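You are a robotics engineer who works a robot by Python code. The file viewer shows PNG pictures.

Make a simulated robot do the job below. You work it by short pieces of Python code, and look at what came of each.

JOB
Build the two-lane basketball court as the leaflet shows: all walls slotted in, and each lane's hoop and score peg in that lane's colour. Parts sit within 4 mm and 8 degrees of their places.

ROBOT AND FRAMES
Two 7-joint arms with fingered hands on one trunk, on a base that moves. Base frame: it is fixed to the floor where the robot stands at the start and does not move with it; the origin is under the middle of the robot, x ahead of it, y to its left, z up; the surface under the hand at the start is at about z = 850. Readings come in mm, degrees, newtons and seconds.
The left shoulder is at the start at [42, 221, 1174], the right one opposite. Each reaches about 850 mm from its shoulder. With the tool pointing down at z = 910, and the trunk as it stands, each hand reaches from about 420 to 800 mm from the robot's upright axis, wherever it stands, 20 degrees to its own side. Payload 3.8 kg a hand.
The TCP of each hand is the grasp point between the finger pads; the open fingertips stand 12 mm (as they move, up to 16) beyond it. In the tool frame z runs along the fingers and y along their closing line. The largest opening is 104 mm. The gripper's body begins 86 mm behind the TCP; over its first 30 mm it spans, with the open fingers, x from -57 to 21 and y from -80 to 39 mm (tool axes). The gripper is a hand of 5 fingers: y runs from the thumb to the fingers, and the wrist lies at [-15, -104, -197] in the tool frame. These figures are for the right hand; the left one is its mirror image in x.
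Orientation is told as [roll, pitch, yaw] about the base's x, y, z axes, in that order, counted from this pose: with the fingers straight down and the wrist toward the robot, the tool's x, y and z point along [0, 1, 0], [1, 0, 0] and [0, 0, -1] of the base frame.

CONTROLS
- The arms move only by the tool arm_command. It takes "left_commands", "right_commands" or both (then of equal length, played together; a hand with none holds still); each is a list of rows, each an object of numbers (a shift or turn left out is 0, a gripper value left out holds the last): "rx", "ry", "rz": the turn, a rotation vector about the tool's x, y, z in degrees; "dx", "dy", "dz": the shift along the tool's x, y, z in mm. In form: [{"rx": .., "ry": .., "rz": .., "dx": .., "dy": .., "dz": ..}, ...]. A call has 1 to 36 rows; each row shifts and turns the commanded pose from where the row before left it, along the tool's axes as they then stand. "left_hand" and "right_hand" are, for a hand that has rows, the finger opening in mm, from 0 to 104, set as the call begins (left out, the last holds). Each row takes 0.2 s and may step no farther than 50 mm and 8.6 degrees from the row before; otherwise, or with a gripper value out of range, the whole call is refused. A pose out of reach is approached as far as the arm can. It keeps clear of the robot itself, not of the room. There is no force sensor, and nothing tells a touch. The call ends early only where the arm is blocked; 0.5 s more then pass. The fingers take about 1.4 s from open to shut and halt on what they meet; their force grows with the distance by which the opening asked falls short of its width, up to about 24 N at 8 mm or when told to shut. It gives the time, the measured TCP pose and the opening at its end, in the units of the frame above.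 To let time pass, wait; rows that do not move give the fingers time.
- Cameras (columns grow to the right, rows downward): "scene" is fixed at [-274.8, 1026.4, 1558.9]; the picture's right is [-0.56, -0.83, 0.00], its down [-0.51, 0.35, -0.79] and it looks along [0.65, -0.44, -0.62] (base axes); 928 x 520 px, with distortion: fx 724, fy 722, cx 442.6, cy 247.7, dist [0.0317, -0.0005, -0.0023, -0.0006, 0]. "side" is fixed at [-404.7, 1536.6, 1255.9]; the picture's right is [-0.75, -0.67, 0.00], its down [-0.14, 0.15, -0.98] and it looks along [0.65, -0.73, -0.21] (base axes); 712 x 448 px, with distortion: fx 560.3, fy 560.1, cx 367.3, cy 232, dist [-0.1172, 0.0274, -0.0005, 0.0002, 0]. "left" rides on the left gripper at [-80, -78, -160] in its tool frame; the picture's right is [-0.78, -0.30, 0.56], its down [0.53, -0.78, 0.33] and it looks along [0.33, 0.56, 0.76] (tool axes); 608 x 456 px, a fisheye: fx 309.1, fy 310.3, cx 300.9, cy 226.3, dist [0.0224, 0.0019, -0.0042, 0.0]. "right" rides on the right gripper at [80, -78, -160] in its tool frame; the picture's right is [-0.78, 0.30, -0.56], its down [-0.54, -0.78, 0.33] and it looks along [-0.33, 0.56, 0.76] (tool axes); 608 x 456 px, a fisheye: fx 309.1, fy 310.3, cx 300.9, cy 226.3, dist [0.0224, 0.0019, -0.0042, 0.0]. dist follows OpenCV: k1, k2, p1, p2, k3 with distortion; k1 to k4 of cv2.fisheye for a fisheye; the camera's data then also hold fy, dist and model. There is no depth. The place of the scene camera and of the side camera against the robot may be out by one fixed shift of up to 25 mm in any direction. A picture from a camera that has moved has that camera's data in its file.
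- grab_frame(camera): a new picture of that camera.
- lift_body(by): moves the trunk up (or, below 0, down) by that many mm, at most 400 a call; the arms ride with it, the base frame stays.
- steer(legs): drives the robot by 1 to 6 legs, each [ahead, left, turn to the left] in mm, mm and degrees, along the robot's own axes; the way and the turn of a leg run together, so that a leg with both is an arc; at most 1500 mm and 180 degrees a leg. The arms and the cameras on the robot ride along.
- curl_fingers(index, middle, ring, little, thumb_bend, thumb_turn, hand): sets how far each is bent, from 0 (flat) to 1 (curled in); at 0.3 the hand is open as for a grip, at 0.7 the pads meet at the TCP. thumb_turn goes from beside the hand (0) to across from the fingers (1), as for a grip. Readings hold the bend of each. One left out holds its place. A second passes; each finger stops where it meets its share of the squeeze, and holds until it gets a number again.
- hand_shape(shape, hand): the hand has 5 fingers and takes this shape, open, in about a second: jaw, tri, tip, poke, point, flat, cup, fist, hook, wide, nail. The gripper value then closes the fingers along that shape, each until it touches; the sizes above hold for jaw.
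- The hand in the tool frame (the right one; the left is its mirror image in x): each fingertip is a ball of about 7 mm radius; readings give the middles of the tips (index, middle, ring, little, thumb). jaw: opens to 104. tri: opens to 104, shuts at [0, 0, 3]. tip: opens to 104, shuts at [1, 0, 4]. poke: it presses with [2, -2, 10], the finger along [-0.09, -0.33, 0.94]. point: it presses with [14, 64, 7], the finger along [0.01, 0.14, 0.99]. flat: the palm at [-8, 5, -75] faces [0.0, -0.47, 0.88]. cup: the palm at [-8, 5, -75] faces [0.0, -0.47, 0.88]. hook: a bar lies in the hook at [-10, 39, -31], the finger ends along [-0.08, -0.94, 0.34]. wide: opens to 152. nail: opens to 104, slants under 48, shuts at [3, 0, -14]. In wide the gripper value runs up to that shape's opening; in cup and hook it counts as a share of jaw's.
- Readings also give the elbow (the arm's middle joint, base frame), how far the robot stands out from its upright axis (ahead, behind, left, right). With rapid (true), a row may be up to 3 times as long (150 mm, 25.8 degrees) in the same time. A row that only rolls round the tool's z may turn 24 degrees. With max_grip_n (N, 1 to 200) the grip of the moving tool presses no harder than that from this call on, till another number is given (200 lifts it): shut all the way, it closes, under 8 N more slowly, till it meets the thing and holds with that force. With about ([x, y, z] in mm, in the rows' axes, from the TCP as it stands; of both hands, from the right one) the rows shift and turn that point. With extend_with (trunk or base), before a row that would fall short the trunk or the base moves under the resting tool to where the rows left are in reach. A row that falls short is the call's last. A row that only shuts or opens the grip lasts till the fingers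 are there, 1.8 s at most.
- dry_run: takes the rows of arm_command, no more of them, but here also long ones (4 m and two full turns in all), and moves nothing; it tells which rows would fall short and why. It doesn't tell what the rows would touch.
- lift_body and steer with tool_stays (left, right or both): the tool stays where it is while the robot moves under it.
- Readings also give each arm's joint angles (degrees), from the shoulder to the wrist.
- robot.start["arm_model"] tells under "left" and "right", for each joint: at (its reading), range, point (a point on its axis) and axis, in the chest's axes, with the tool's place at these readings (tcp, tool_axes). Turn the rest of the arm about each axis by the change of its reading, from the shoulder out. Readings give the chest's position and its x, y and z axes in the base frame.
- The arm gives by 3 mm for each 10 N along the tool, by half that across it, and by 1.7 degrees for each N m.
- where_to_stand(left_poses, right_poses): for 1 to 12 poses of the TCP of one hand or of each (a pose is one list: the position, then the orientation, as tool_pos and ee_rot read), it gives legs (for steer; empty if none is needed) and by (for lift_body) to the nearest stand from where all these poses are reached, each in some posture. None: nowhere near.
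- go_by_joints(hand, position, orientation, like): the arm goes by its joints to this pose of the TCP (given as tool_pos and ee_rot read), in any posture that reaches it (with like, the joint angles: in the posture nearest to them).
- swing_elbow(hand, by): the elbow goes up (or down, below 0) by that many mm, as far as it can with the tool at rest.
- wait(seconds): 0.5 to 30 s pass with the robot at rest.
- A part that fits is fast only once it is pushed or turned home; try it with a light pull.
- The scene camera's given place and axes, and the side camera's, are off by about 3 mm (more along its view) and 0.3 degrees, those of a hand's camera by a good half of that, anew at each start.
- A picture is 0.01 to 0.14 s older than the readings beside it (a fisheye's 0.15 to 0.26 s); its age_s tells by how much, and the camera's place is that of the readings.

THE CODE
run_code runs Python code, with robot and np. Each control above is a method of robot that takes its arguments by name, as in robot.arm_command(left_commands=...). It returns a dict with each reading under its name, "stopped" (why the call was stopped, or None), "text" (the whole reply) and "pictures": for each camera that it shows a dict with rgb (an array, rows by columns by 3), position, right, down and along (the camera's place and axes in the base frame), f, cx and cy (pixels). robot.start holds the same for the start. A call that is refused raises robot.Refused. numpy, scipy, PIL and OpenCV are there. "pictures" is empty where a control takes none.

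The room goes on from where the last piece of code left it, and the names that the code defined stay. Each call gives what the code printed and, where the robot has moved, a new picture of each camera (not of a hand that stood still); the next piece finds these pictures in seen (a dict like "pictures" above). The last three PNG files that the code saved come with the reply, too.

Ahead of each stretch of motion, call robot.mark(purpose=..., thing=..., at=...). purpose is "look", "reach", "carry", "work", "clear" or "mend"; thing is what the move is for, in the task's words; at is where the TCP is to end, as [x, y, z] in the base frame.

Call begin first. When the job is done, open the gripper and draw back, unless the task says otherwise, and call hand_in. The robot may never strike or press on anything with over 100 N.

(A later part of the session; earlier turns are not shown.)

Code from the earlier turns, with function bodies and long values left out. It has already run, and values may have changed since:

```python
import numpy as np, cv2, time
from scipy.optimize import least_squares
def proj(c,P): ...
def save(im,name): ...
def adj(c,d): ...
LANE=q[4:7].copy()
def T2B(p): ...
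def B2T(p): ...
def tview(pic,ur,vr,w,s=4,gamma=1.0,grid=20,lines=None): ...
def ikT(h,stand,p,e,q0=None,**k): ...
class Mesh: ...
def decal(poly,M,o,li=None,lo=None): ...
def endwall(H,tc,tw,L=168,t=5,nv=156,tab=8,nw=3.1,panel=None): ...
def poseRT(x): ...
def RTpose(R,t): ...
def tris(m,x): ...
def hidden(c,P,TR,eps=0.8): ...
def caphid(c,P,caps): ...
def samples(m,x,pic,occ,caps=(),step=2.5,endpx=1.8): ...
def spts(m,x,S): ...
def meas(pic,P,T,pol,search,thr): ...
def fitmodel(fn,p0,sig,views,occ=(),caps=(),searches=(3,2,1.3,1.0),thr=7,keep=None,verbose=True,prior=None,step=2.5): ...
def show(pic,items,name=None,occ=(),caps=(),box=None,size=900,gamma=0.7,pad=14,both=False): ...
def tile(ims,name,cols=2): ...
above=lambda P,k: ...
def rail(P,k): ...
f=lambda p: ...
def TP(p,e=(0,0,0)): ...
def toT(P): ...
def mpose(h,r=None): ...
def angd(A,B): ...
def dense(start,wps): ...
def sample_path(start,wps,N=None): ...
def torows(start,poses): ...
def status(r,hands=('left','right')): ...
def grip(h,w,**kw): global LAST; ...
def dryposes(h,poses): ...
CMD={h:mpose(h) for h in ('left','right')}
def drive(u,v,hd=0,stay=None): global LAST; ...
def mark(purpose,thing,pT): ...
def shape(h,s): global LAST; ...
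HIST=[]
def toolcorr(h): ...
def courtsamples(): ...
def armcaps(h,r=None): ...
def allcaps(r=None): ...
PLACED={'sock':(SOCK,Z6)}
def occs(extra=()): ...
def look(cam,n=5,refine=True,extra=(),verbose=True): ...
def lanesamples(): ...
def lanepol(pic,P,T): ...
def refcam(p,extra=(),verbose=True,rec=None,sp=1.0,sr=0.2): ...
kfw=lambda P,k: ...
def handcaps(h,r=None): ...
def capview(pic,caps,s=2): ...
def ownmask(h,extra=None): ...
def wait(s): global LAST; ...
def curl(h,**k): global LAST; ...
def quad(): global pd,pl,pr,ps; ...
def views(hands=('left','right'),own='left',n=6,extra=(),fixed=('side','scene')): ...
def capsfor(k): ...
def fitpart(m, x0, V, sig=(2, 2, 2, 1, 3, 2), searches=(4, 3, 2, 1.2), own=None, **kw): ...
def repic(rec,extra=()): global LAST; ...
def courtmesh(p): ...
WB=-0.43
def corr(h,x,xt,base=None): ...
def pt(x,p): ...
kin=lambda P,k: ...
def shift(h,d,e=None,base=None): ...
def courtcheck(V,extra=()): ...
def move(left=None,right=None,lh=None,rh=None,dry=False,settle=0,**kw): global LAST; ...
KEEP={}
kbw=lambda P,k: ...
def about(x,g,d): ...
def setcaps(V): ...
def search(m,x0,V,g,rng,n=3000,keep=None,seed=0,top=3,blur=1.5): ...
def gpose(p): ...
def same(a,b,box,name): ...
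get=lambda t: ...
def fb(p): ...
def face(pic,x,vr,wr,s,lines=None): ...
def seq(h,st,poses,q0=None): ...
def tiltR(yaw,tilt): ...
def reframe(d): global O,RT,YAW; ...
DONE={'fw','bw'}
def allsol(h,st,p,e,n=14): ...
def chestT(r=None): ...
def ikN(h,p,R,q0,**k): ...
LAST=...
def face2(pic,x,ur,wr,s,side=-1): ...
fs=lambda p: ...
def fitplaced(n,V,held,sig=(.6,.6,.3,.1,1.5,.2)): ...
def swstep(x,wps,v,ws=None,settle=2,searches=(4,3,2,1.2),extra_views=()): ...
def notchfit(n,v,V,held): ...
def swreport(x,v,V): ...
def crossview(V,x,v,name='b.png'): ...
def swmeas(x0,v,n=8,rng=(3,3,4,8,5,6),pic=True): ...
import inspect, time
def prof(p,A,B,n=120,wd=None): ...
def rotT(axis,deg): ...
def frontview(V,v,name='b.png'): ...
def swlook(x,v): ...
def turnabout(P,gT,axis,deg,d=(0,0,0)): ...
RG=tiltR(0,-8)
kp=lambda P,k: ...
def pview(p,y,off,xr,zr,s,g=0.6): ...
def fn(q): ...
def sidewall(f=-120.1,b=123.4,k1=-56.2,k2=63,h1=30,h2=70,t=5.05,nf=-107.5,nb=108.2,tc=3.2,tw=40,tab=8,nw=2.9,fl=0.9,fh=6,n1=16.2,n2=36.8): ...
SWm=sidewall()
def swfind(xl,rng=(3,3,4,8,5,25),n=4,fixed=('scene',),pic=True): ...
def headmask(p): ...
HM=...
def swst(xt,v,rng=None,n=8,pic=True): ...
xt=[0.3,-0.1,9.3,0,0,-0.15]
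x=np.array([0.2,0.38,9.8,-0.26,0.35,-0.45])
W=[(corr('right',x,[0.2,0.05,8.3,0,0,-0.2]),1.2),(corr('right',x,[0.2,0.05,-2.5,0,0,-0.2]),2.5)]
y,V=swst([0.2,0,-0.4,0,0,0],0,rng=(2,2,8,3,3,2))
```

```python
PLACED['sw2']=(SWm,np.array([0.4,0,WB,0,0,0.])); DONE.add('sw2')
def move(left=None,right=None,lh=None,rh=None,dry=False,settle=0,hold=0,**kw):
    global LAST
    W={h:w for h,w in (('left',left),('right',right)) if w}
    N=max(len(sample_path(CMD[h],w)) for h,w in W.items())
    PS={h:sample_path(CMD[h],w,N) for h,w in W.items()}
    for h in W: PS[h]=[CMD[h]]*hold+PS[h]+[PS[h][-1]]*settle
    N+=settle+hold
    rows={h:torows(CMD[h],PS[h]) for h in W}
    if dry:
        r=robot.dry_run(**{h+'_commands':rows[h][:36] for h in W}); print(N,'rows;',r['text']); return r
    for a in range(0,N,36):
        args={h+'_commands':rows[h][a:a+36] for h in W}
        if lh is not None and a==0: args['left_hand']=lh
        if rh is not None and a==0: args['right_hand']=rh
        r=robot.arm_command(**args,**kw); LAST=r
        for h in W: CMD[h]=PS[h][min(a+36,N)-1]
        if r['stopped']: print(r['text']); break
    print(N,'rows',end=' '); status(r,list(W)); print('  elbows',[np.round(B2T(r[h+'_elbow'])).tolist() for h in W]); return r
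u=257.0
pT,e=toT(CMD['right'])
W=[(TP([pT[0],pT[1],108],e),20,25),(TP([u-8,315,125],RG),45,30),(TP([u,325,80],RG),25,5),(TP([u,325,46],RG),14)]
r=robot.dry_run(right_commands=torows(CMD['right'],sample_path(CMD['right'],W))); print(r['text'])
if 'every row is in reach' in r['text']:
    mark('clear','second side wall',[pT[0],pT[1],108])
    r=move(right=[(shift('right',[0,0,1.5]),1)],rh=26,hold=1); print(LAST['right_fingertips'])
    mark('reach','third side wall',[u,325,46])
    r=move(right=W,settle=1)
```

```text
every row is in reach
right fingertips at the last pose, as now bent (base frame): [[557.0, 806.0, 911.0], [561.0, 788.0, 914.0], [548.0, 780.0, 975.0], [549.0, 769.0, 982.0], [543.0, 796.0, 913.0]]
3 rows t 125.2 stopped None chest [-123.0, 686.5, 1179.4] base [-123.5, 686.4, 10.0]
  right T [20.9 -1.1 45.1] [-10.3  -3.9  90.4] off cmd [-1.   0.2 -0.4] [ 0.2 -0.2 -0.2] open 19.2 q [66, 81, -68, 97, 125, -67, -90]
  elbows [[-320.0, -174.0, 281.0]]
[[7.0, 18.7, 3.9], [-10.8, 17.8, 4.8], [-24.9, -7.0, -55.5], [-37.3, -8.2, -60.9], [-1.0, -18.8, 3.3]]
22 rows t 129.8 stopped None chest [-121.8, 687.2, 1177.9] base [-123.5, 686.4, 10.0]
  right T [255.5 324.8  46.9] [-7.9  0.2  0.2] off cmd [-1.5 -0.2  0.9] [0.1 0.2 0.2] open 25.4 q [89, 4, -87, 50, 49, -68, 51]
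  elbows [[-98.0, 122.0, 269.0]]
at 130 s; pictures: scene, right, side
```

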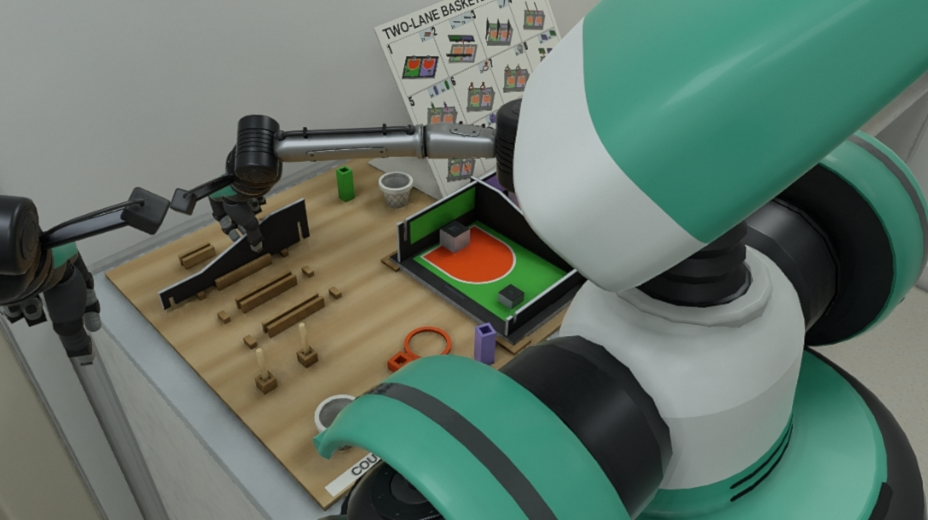

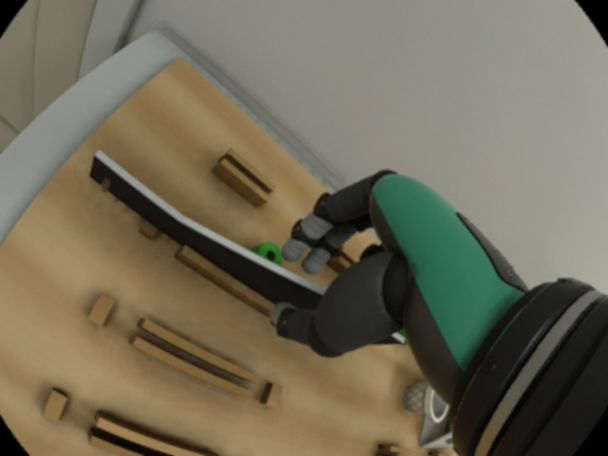

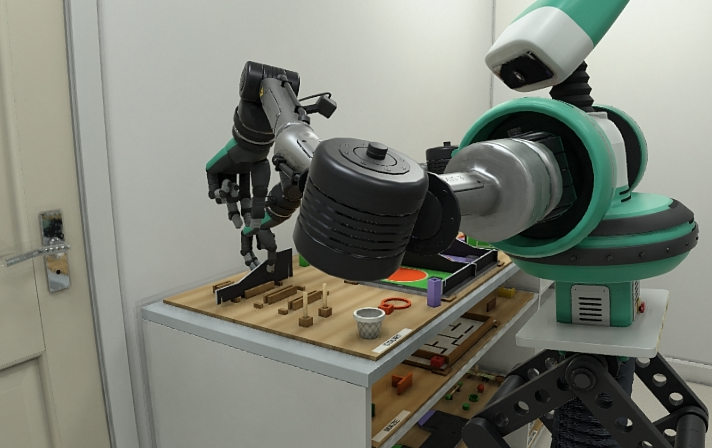

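```python
KEEP['right_bead']=look('right',8,refine=False)
del PLACED['sw1']
x=np.array([258.5,349.4,-0.4,1.2,0,-89.85])
xh=np.array([0,155.4,88,0,0,0.])
W=[(corr('right',x,x+[0,0,22,0,0,0]),20,3),(corr('right',x,x+[0,0,92,0,0,0]),40,25),(corr('right',x,xh),45),(corr('right',x,xh-[0,0,90,0,0,0]),45)]
r=move(right=W,dry=True)
for pose in ([22,155,135],[22,155,46]):
    print(ikT('right',(-428,332),pose,(-8,0,90)))
```

```text
19 rows; every row is in reach
right fingertips at the last pose, as now bent (base frame): [[341.0, 609.0, 909.0], [359.0, 612.0, 912.0], [370.0, 588.0, 974.0], [381.0, 589.0, 981.0], [358.0, 570.0, 912.0]]
(array([  57.01,   52.28,  -34.69,  107.47,  -84.2 ,   86.32, -172.  ]), np.float64(199.79035064158822), np.float64(0.0), array([[-386.33,  179.8 ,  303.65],
       [-386.33,  110.8 ,  303.65],
       [-344.97,   41.46,  269.63],
       [-222.63, -109.92,  200.4 ],
       [-129.42,  -69.39,  239.73],
       [  24.15,   57.64,  339.89],
       [  30.23,   90.77,  296.37]]))
(array([  55.6 ,   57.59,  -48.75,  105.86,  -83.85,   71.42, -172.  ]), np.float64(226.2944115699439), np.float64(0.0), array([[-386.33,  179.8 ,  303.65],
       [-386.33,  110.8 ,  303.65],
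       [-350.84,   36.81,  272.97],
       [-240.99, -123.83,  203.65],
       [-141.76,  -79.71,  212.85],
       [  29.13,   58.19,  252.01],
       [  35.24,   91.32,  208.49]]))
at 130 s; pictures: scene, side
```

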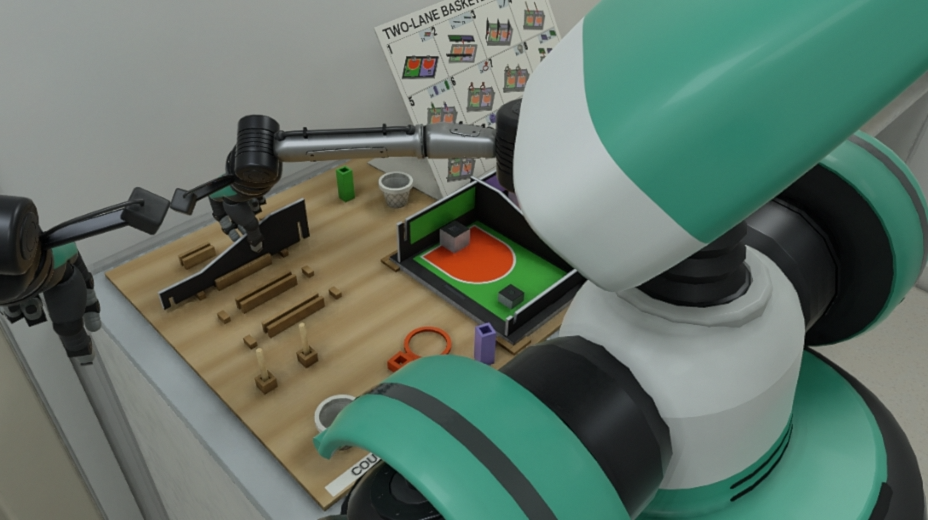

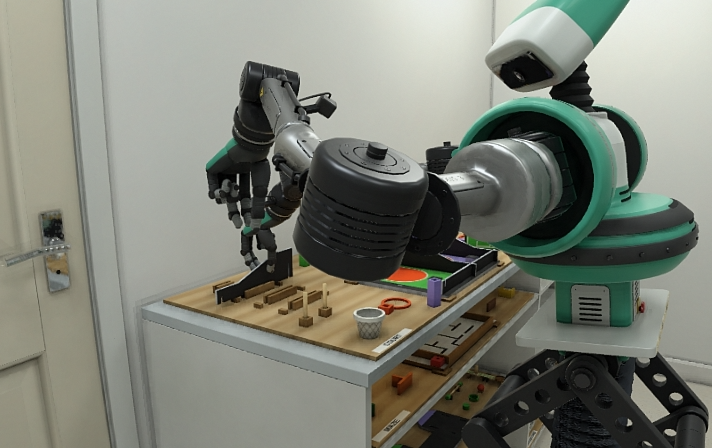

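```python
r=curl('right',index=.70,middle=.70,thumb_bend=.70)
mark('carry','third side wall',toT(corr('right',x,xh))[0])
r=move(right=[(corr('right',x,x+[0,0,22,0,0,0]),8,3),(corr('right',x,x+[-8,-8,70,0,0,0]),18)],settle=1)
print(LAST['right_fingertips'])
xl=x+[-8,-8,70,0,0,0]
y,V=swfind(xl)
```

```text
curl 131.1 2.5 [[5.5, 6.8, 4.0], [-11.3, 5.5, 3.9], [-24.9, -7.0, -55.5], [-37.3, -8.2, -60.9], [0.4, -9.8, 2.8]] [0.7, 0.7, 0.95, 0.96, 0.7, 1.0]
8 rows t 133.0 stopped None chest [-121.8, 687.2, 1177.9] base [-123.5, 686.4, 10.0]
  right T [250.  317.8 117.3] [-7.9  0.2  0.3] off cmd [1.  0.8 1.3] [0.1 0.2 0.3] open 2.4 q [94, 7, -83, 56, 51, -75, 49]
  elbows [[-93.0, 105.0, 299.0]]
[[6.4, 8.4, 4.7], [-11.3, 6.1, 2.5], [-24.9, -7.0, -55.5], [-37.3, -8.2, -60.9], [-0.8, -8.9, 2.1]]
 search [(np.float64(8.1), [1.3, -0.3, -3.5, -3.0, 3.6, -6.5]), (np.float64(8.1), [0.8, 0.6, -2.2, -3.5, 3.1, -6.6])]
 fit [249.81 338.38  69.12  -2.13  -1.09 -94.91] 
  sd [0.07 0.08 0.17 0.04 0.11 0.05] {'right': (376, 468, 0.1)}
 fit [250.86 338.82  70.08  -2.21  -0.78 -94.58] 
  sd [0.66 0.32 0.51 0.18 0.14 0.19] {'scene': (211, 239, 0.1)}
at 133 s; pictures: scene, right, side, a.png
```

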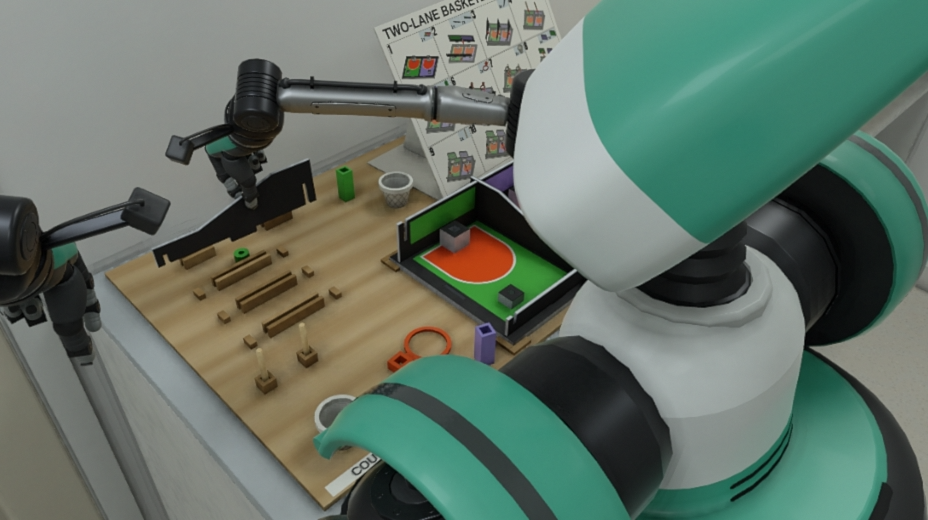

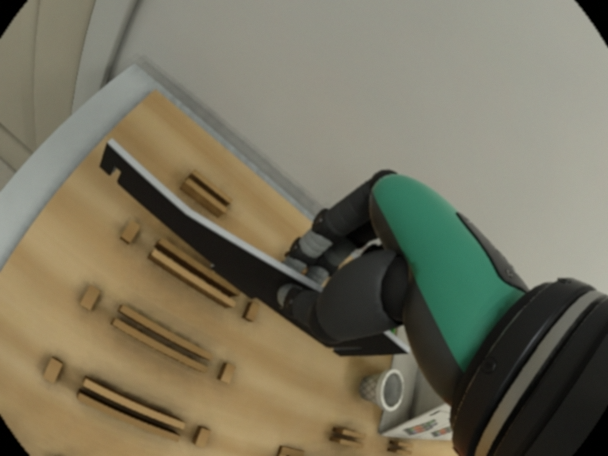

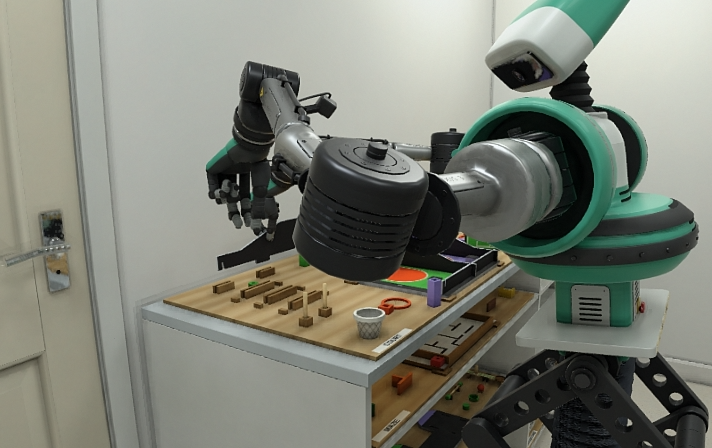

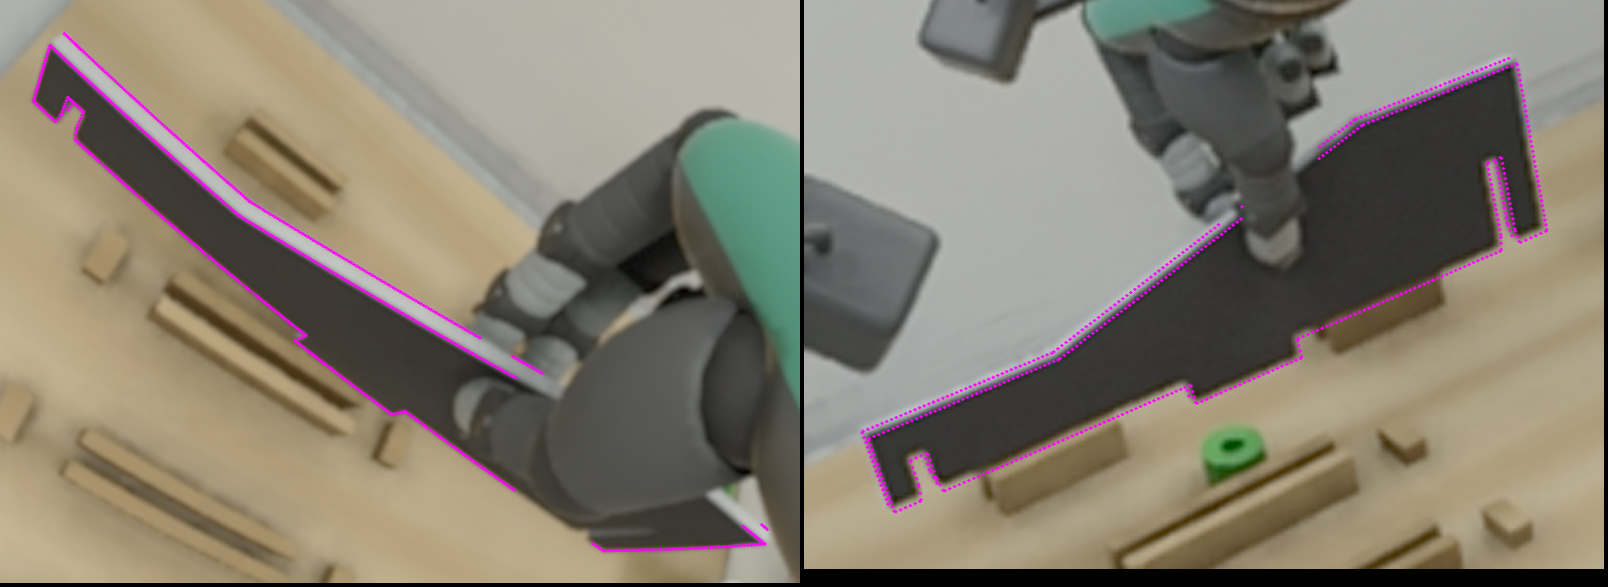

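```python
x=np.array([250.4,338.6,69.8,-2.15,-0.9,-94.8])
xh=np.array([0.3,155.4,82,0,0,0.])
W=[(corr('right',x,[200,310,98,-2,-0.5,-80]),25,30),(corr('right',x,[45,195,100,0,0,-18]),30,30),(corr('right',x,xh),18)]
mark('carry','third side wall',toT(W[-1][0])[0])
r=move(right=W,settle=3)
y,V=swst(xh,155.4,rng=(3,3,3,4,5,10))
print('scene: bw',notchfit('bw',155.4,{'scene':V['scene']},(SWm,y)),'fw',notchfit('fw',155.4,{'scene':V['scene']},(SWm,y)))
p=V['right']
tile([tview(p,(-120,-95),(140,172),29.6,s=16,gamma=0.7,grid=5),tview(p,(95,120),(140,172),69.6,s=16,gamma=0.7,grid=5),tview(p,(-25,30),(140,172),-0.4,s=10,gamma=0.5,grid=5)],'b.png',3)
```

```text
19 rows t 136.9 stopped None chest [-122.4, 687.3, 1179.1] base [-123.5, 686.4, 10.0]
  right T [ 23.9 153.6 129.4] [-7.3 -2.1 94.8] off cmd [ 1.2 -0.5  1.6] [-0.   0.1  0. ] open 2.4 q [79, 66, -67, 108, 114, -71, -60]
  elbows [[-243.0, -147.0, 274.0]]
 cam refit [ 0.16 -0.13  0.03 -0.02 -0.05  0.05] 43 of 215 med px 0.05
 search [(np.float64(8.3), [0.9, 1.8, -0.7, 0.1, -1.5, -1.1]), (np.float64(8.3), [1.0, 1.9, -0.6, 0.3, -1.8, -1.2])]
 fit [  2.58 156.99  82.02  -0.3   -0.53  -0.59] 
  sd [0.08 0.07 0.15 0.04 0.09 0.05] {'right': (378, 470, 0.06)}
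 fit [  2.38 156.45  83.2   -0.17  -0.12  -0.35] 
  sd [0.07 0.03 0.04 0.04 0.03 0.02] {'right': (372, 472, 0.1), 'scene': (171, 184, 0.15)}
  back notch [110.88 155.79  83.44] [110.81 155.9  118.43] wall [109.07 154.44   0.02] | front notch [-105.21  157.11   82.97] wall [-106.51  155.71    1.13] | tab [  5.5  156.41  75.21]
  mono back [111.07 155.87  83.03] front [-104.91  158.1    81.03] [[6.4, 8.4, 4.7], [-11.3, 6.1, 2.5], [-24.9, -7.0, -55.5], [-37.3, -8.2, -60.9], [-0.8, -8.9, 2.1]]
scene: bw [110.32 154.77   0.13] fw [-105.42  154.8     0.5 ]
at 137 s; pictures: scene, right, side, a.png, b.png
```

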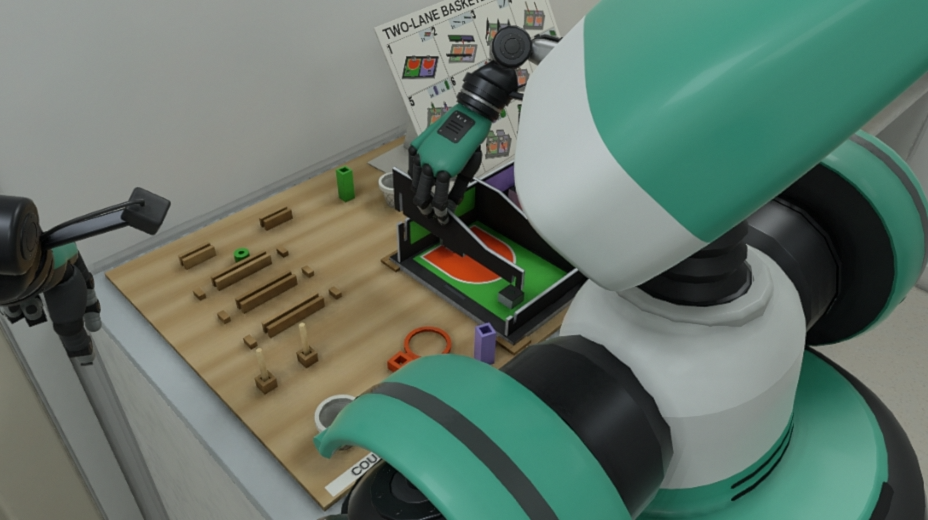

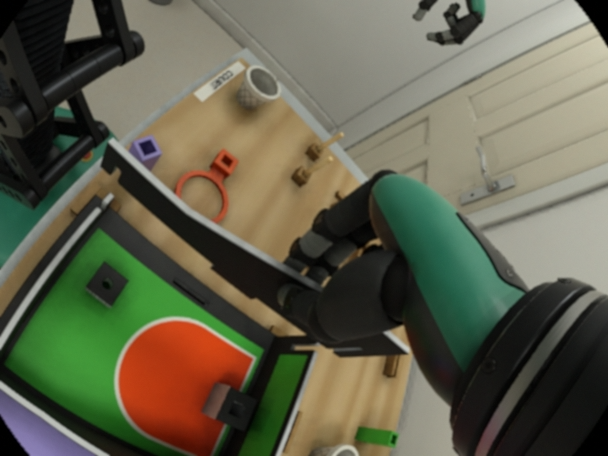

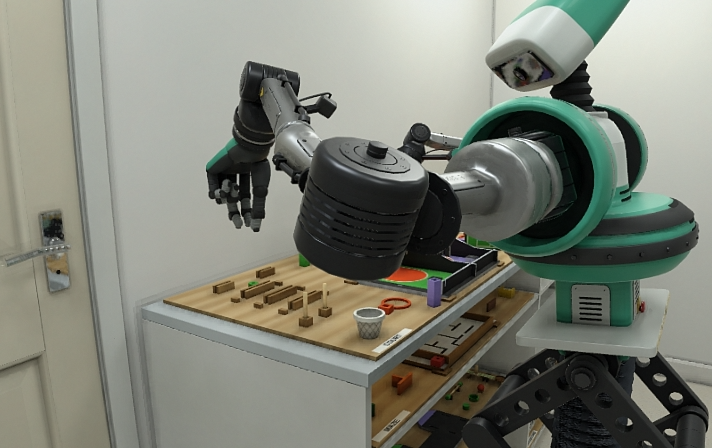

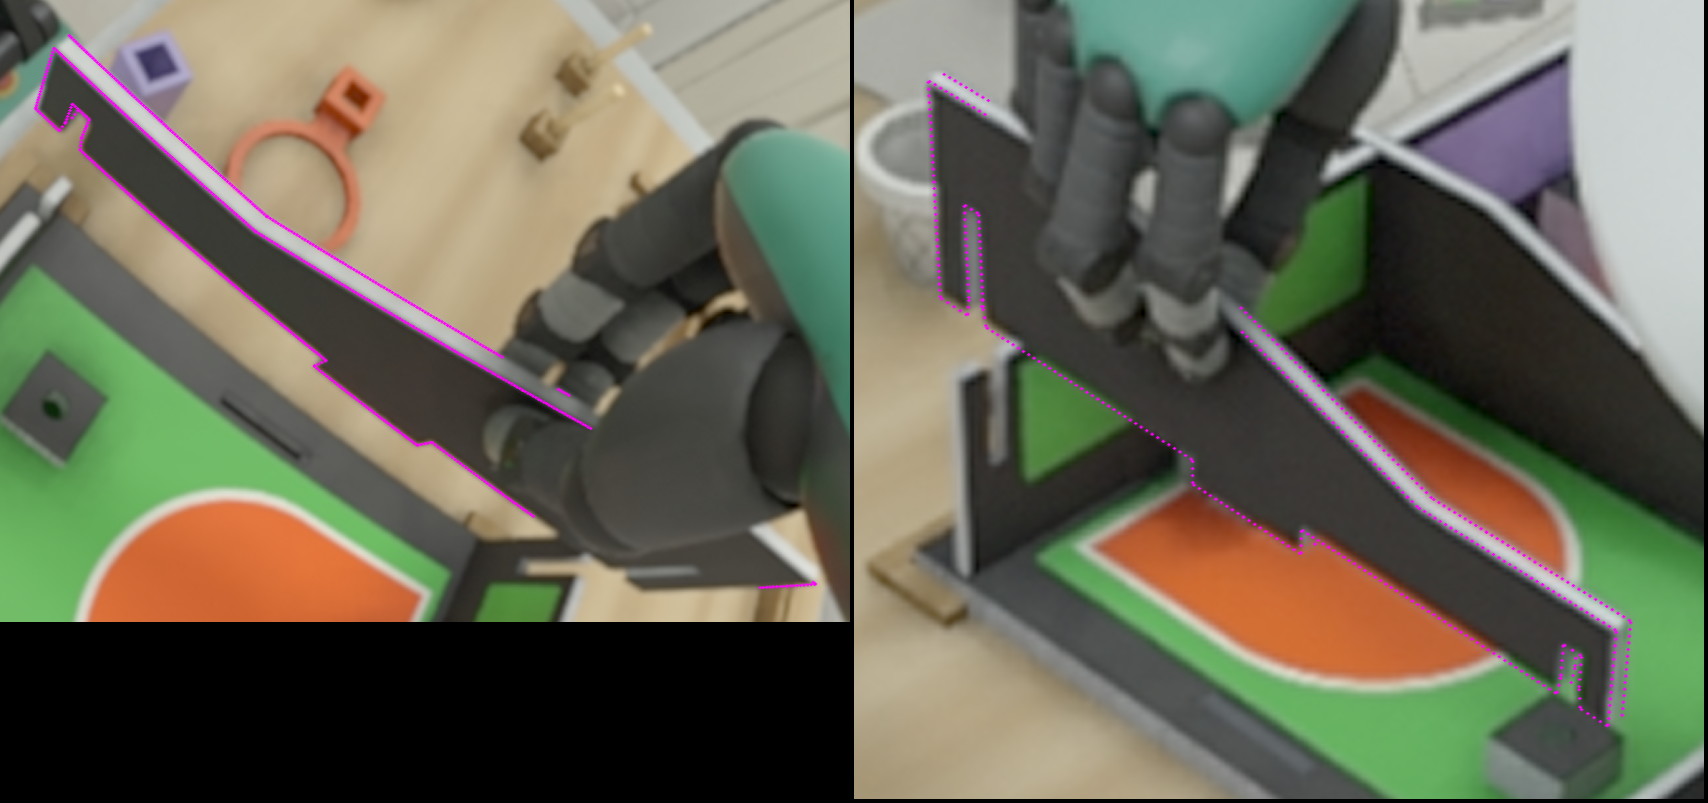

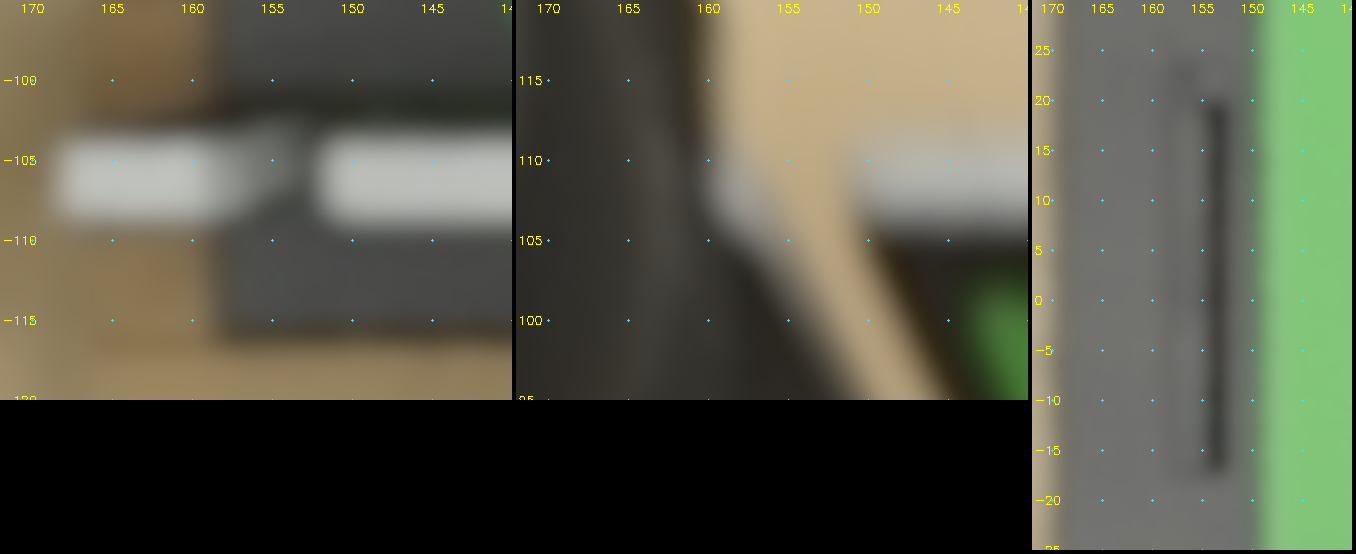

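```python
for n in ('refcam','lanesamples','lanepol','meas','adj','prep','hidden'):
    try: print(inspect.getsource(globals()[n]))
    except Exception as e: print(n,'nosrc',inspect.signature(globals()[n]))
P0_,T0_=lanesamples(); p=V['right']
q=proj(p,T2B(P0_)); im=np.clip(p['rgb'],0,255).astype(np.uint8); s=3
big=cv2.resize(im[150:456,0:350],None,fx=s,fy=s,interpolation=cv2.INTER_CUBIC)
for a in q: cv2.circle(big,(int((a[0]+0.5)*s),int((a[1]-150+0.5)*s)),1,(255,0,255),-1)
save(big,'a.png')
```

```text
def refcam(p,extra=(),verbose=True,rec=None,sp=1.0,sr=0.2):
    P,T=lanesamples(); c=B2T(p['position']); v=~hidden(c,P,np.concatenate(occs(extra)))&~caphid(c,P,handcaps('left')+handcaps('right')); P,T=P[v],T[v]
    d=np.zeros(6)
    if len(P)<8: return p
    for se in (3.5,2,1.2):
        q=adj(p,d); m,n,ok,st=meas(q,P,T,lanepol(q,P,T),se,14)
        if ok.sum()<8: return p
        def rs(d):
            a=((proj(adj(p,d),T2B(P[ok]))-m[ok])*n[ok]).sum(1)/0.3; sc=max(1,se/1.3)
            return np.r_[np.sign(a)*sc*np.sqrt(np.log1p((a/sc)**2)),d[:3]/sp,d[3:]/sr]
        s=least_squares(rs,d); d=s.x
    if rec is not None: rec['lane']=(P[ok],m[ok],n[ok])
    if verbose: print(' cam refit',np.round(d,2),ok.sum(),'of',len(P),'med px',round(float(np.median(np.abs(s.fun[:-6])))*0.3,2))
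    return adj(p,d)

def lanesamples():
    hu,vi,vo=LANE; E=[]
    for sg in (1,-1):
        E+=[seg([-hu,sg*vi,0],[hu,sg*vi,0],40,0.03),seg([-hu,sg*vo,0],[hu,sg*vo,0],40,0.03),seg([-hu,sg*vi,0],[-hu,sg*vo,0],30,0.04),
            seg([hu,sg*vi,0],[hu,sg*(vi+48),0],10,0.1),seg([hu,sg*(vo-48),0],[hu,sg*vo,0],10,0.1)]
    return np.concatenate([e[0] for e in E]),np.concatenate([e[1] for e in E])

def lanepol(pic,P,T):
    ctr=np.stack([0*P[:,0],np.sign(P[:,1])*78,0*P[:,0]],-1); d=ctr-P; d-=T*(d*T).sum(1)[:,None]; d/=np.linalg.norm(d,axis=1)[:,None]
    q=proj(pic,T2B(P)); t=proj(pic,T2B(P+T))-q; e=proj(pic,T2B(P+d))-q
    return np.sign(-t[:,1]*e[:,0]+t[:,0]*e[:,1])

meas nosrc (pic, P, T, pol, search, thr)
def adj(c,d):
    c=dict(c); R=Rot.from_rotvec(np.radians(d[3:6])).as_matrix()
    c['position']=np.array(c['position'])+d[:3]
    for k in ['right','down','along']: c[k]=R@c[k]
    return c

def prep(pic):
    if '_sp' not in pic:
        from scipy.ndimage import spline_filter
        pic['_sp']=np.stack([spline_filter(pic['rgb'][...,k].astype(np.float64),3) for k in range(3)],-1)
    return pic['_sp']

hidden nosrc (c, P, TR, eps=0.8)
at 137 s; pictures: a.png
```

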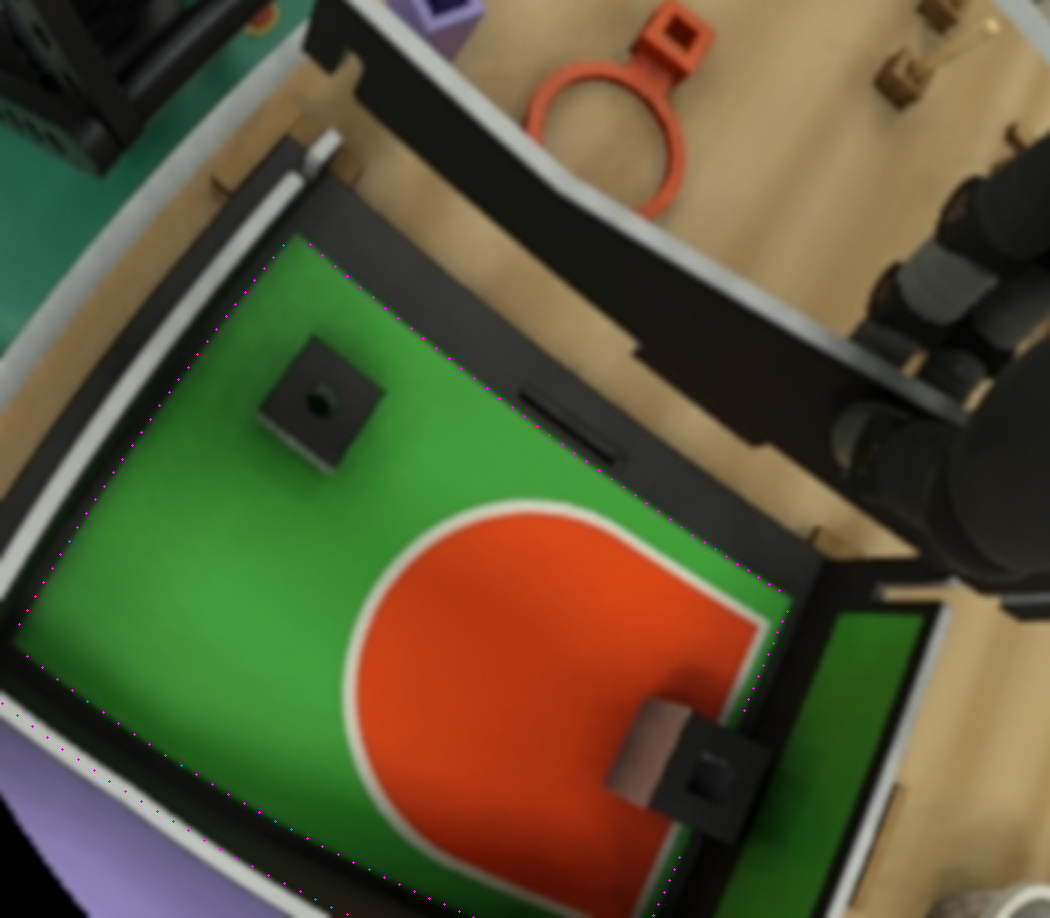

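```python
print(LANE)
idx=[i for i,h in enumerate(HIST) if 'lane' in h and len(h['lane'][0])>150]
print([(i,HIST[i]['cam'],HIST[i]['r']['time_s'],len(HIST[i]['lane'][0])) for i in idx])
i0=[i for i,h in enumerate(HIST) if abs(h['r']['time_s']-114.4)<0.05][0]
sv=PLACED.pop('sw2'); p=repic(HIST[i0],extra=[(SWm,np.array([2.7,4.04,86.69,0.74,-2.98,-5.13]))]); PLACED['sw2']=sv
save(tview(p,(-30,110),(-150,0),0,s=6,gamma=0.8,grid=10),'a.png')
```

```text
[100.59   7.66 148.59]
[(0, 'left', 9.6, 223), (11, 'left', 21.6, 162), (13, 'left', 22.1, 153), (21, 'left', 29.5, 187), (23, 'left', 32.8, 196), (33, 'left', 53.3, 160), (34, 'right', 55.7, 212), (42, 'right', 71.4, 167), (43, 'right', 72.9, 166), (44, 'right', 75.7, 161), (48, 'right', 83.5, 170), (49, 'right', 84.8, 168), (50, 'right', 85.4, 167), (65, 'right', 114.4, 184), (66, 'right', 115.9, 184), (67, 'right', 118.0, 151)]
at 137 s; pictures: a.png
```

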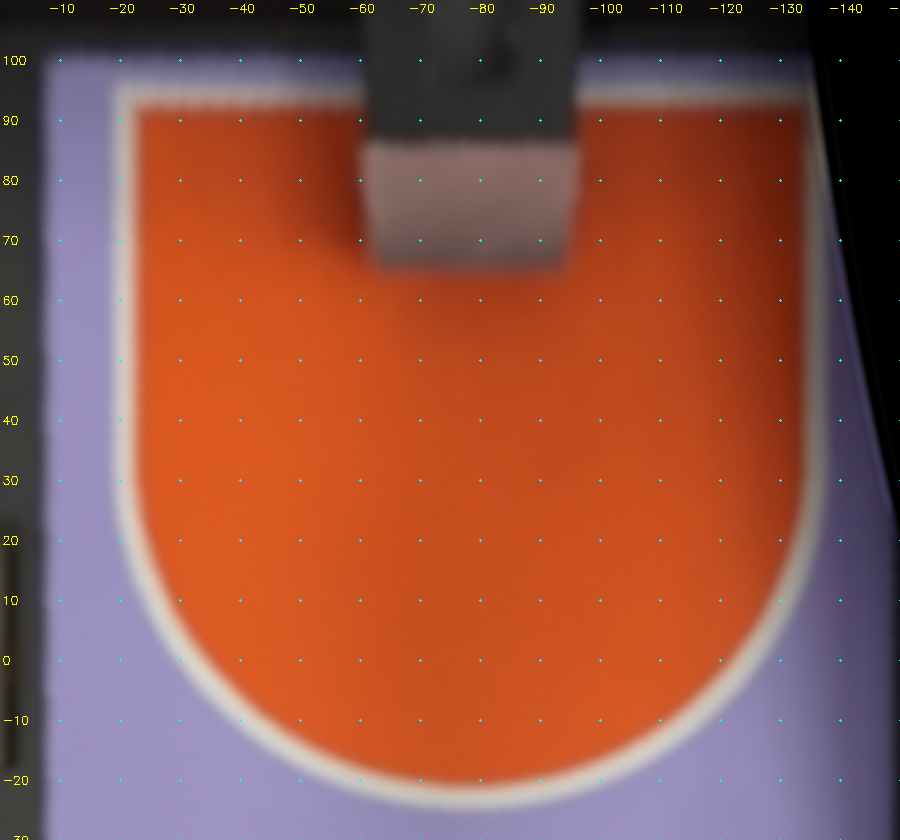

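```python
def keysamples(k):
    uc,vc,ro,ri,bo,bi=k; Ps=[];Ts=[];Bs=[]
    for sg in (1,-1):
        for r,b,s in ((ro,bo,-1),(ri,bi,1)):   # s: the bright side is outward (+1) or inward (-1)
            a=np.linspace(np.pi/2,3*np.pi/2,36); N=np.stack([np.cos(a),np.sin(a),0*a],-1)
            Ps.append([uc,sg*vc,0]+r*N); Ts.append(np.stack([-np.sin(a),np.cos(a),0*a],-1)); Bs.append(s*N)
            for e in (1,-1):
                t=np.linspace(0.08,0.88,10); Ps.append(np.stack([uc+t*(b-uc),sg*vc+e*r+0*t,0*t],-1)); Ts.append(np.tile([1.,0,0],(10,1))); Bs.append(np.tile([0,s*e*1.,0],(10,1)))
                t=np.linspace(22,49,6); Ps.append(np.stack([b+0*t,sg*vc+e*t,0*t],-1)); Ts.append(np.tile([0,1.,0],(6,1))); Bs.append(np.tile([s*1.,0,0],(6,1)))
    return np.concatenate(Ps),np.concatenate(Ts),np.concatenate(Bs)
def bpol(pic,P,T,B):
    q=proj(pic,T2B(P)); t=proj(pic,T2B(P+T))-q; e=proj(pic,T2B(P+B))-q
    return np.sign(-t[:,1]*e[:,0]+t[:,0]*e[:,1])
k0=np.array([34.3,78,59,55.5,95.8,92.3]); D=[]
svP=dict(PLACED)
for i in (23,33,34,42,43,44,48,49,50,65,66,67):
    PLACED.clear(); PLACED.update({k:v for k,v in svP.items() if k in('sock','bw','fw') or (k=='sw3' and i>60)})
    p=repic(HIST[i]); P,T,B=keysamples(k0); c=B2T(p['position'])
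    v=~hidden(c,P,np.concatenate(occs()))&~caphid(c,P,p['caps']); 
    m,n,ok,st=meas(p,P[v],T[v],bpol(p,P[v],T[v],B[v]),1.5,10); I=np.where(v)[0][ok]
    D.append((p,I,m[ok],n[ok]))
    def rs1(k,d=D[-1]): return ((proj(d[0],T2B(keysamples(k)[0][d[1]]))-d[2])*d[3]).sum(1)
    s=least_squares(lambda k:np.r_[rs1(k),(k-k0)*0.1],k0,loss='cauchy',f_scale=0.15); print(i,p and len(I),np.round(s.x,2),round(float(np.median(np.abs(s.fun))),2))
PLACED.clear(); PLACED.update(svP)
s=least_squares(lambda k:np.concatenate([((proj(d[0],T2B(keysamples(k)[0][d[1]]))-d[2])*d[3]).sum(1) for d in D]),k0,loss='cauchy',f_scale=0.15); KEY=s.x; print(np.round(KEY,2),np.median(np.abs(s.fun)))
```

```text
23 231 [34.85 78.2  59.35 55.99 96.4  93.18] 0.07
33 244 [34.89 78.16 59.56 55.75 96.85 92.94] 0.05
34 257 [34.74 78.01 59.6  55.33 97.03 92.43] 0.08
42 199 [34.66 78.24 60.23 55.41 96.74 92.48] 0.16
43 190 [34.68 78.23 60.2  55.43 96.59 92.31] 0.17
44 155 [33.69 77.38 59.2  54.4  95.8  92.29] 0.19
48 183 [34.75 78.35 60.18 55.56 96.91 91.52] 0.15
49 182 [34.67 78.24 60.12 55.45 96.85 91.49] 0.15
50 182 [34.67 78.27 60.14 55.47 96.83 91.49] 0.15
65 234 [34.71 78.25 59.64 55.76 96.52 92.33] 0.1
66 215 [34.73 78.24 59.65 55.75 96.36 92.48] 0.09
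67 166 [34.76 78.25 59.68 55.83 96.37 92.51] 0.09
[34.67 78.11 59.61 55.58 96.48 92.49] 0.2112664288572701
at 137 s; pictures: none, as the robot has not moved
```

```python
KEY=np.array([34.72,78.18,59.4,56.0,96.2,92.8])
def refcam(p,extra=(),verbose=True,rec=None,sp=1.5,sr=0.2):
    P1,T1=lanesamples(); ctr=np.stack([0*P1[:,0],np.sign(P1[:,1])*78,0*P1[:,0]],-1); B1=ctr-P1; B1-=T1*(B1*T1).sum(1)[:,None]; B1/=np.linalg.norm(B1,axis=1)[:,None]
    P2,T2,B2=keysamples(KEY); P=np.r_[P1,P2]; T=np.r_[T1,T2]; B=np.r_[B1,B2]; K=np.r_[np.zeros(len(P1)),np.ones(len(P2))]
    c=B2T(p['position']); v=~hidden(c,P,np.concatenate(occs(extra)))&~caphid(c,P,handcaps('left')+handcaps('right'))
    if 'mask' in p:
        q=proj(p,T2B(P)); H,W=p['mask'].shape; v&=~p['mask'][np.clip(q[:,1].round().astype(int),0,H-1),np.clip(q[:,0].round().astype(int),0,W-1)]
    P,T,B,K=P[v],T[v],B[v],K[v]; d=np.zeros(7)
    if len(P)<8: return p
    for se in (3.5,2,1.2):
        q=adj(p,d); pol=bpol(q,P,T,B); m,n,ok,st=meas(q,P,T,pol,se,8)
        if ok.sum()<8: return p
        sb=np.sign(((proj(q,T2B(P+B))-proj(q,T2B(P)))*n).sum(1))
        def rs(d):
            a=(((proj(adj(p,d),T2B(P[ok]))-m[ok])*n[ok]).sum(1)-d[6]*(K*sb)[ok])/0.3; sc=max(1,se/1.3)
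            return np.r_[np.sign(a)*sc*np.sqrt(np.log1p((a/sc)**2)),d[:3]/sp,d[3:6]/sr,d[6]/0.5]
        s=least_squares(rs,d); d=s.x
    if rec is not None: rec['lane']=(P[ok],m[ok],n[ok])
    if verbose: print(' cam refit',np.round(d,2),ok.sum(),'of',len(P),'med px',round(float(np.median(np.abs(s.fun[:-7])))*0.3,2))
    return adj(p,d)
y,V=swst(y,155.4,pic=False)
ps=refcam(V['scene'],[(SWm,y)],sp=1.0,sr=0.05)
p=V['right']
tile([tview(p,(-120,-95),(140,172),29.6,s=16,gamma=0.7,grid=5),tview(p,(95,120),(140,172),69.6,s=16,gamma=0.7,grid=5),tview(p,(-25,30),(140,172),-0.4,s=10,gamma=0.5,grid=5)],'b.png',3)
```

```text
cam refit [-1.46 -0.48 -0.19  0.05 -0.29  0.05  0.25] 231 of 467 med px 0.09
 fit [  1.73 157.    82.17  -0.27  -0.76  -0.58] 
  sd [0.08 0.07 0.15 0.04 0.09 0.05] {'right': (378, 470, 0.06)}
 fit [  1.98 156.52  83.24  -0.23  -0.22  -0.26] 
  sd [0.06 0.03 0.04 0.04 0.03 0.02] {'right': (377, 471, 0.13), 'scene': (170, 184, 0.15)}
  back notch [110.47 156.04  83.66] [110.34 156.18 118.66] wall [108.82 154.72  -0.11] | front notch [-105.62  157.     82.83] wall [-106.98  155.6     0.73] | tab [  5.11 156.48  75.26]
  mono back [110.22 155.9   83.6 ] front [-105.75  158.09   80.75] [[6.4, 8.4, 4.7], [-11.3, 6.1, 2.5], [-24.9, -7.0, -55.5], [-37.3, -8.2, -60.9], [-0.8, -8.9, 2.1]]
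 cam refit [-1.02  0.22 -0.06 -0.01  0.01 -0.03  0.22] 181 of 203 med px 0.05
at 137 s; pictures: b.png
```

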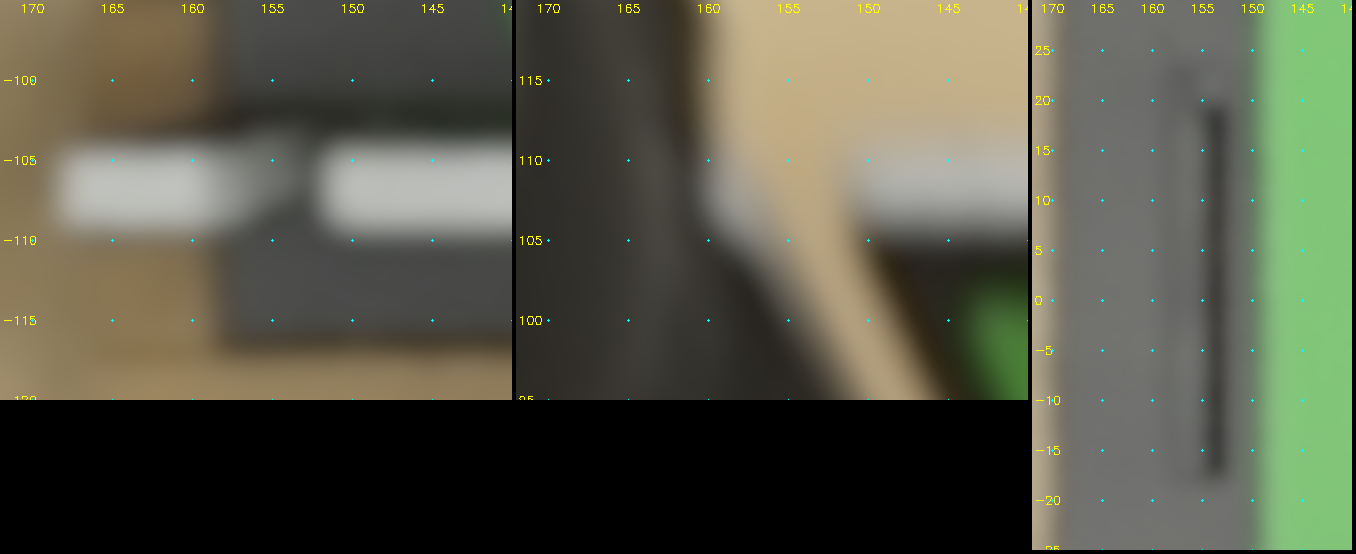

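```python
def swst(xt,v,rng=None,n=8,pic=True,meas_only=None):
    xt=np.array(xt,float)
    V=views(own='right',hands=('right',),fixed=('scene',),n=n,extra=[(SWm,xt)]); V['scene']['mask']=HM
    V['scene']=refcam(V['scene'],[(SWm,xt)],sp=1.0,sr=0.03)
    kp=(lambda P,k:P[:,2]>-0.1) if xt[2]<9 else None
    x0=xt if rng is None else search(SWm,xt,V,B2T(mpose('right')[0])-[0,0,3],rng,n=1500)
    y=fitpart(SWm,x0,V,sig=(2,2,2,2,2,2),keep=kp,searches=(3,2,1.3,1.0))
    swreport(y,v,V); print(LAST['right_fingertips'])
    if pic: tile([show(V[k],[(SWm,y)],None,occs([(SWm,y)]),handcaps('right'),size=850,gamma=0.6) for k in V],'a.png')
    return y,V
y,V=swst(y,155.4,pic=False)
x=y; tg=lambda w:[0.5,155.1,w,0,0,-0.2]
W=[(corr('right',x,tg(73)),4),(corr('right',x,tg(63)),4),(corr('right',x,tg(37)),8)]
mark('carry','third side wall',toT(W[-1][0])[0])
r=move(right=W,settle=2)
y,V=swst(tg(37),155.4,rng=(2,2,2,3,4,4))
```

```text
cam refit [-1.48 -0.45 -0.19  0.04 -0.29  0.05  0.25] 231 of 467 med px 0.09
 cam refit [-1.23  0.04 -0.07 -0.01  0.01 -0.01  0.22] 182 of 203 med px 0.05
 fit [  1.37 156.46  83.34  -0.15  -0.35  -0.35] 
  sd [0.07 0.03 0.04 0.04 0.03 0.02] {'right': (372, 472, 0.08), 'scene': (170, 184, 0.14)}
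  back notch [109.87 155.81  84.  ] [109.66 155.9  119.  ] wall [108.88 154.79  -0.16] | front notch [-106.22  157.11   82.69] wall [-106.85  154.9     0.23] | tab [  4.52 156.42  75.36]
[[6.4, 8.4, 4.7], [-11.3, 6.1, 2.5], [-24.9, -7.0, -55.5], [-37.3, -8.2, -60.9], [-0.8, -8.9, 2.1]]
12 rows t 139.4 stopped None chest [-122.3, 687.4, 1179.1] base [-123.5, 686.4, 10.0]
  right T [ 21.9 152.   82.1] [-6.9 -2.4 94.8] off cmd [-0.2 -0.6  0.8] [ 0.1 -0.  -0.1] open 2.4 q [74, 66, -68, 107, 112, -67, -63]
  elbows [[-249.0, -145.0, 260.0]]
 cam refit [-1.07  0.32 -0.41 -0.01 -0.27 -0.01  0.25] 198 of 455 med px 0.08
 cam refit [-1.43  0.09  0.05 -0.01  0.   -0.01  0.21] 162 of 180 med px 0.06
 search [(np.float64(9.9), [0.4, -0.5, -0.6, -0.1, 0.3, -0.2]), (np.float64(9.9), [0.6, -0.5, -0.6, -0.1, 0.3, -0.2])]
 fit [  0.9  154.56  36.38  -0.28   0.18  -0.47] 
  sd [0.08 0.05 0.05 0.07 0.03 0.02] {'right': (309, 450, 0.13), 'scene': (150, 162, 0.13)}
  back notch [109.39 153.66  36.04] [109.5  153.83  71.04] wall [109.39 154.91   0.9 ] | front notch [-106.7   155.44   36.71] wall [-106.98  154.98    0.54] | tab [  3.97 154.49  28.37]
[[6.4, 8.4, 4.7], [-11.3, 6.1, 2.5], [-24.9, -7.0, -55.5], [-37.3, -8.2, -60.9], [-0.8, -8.9, 2.1]]
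at 139 s; pictures: scene, right, side, a.png
```

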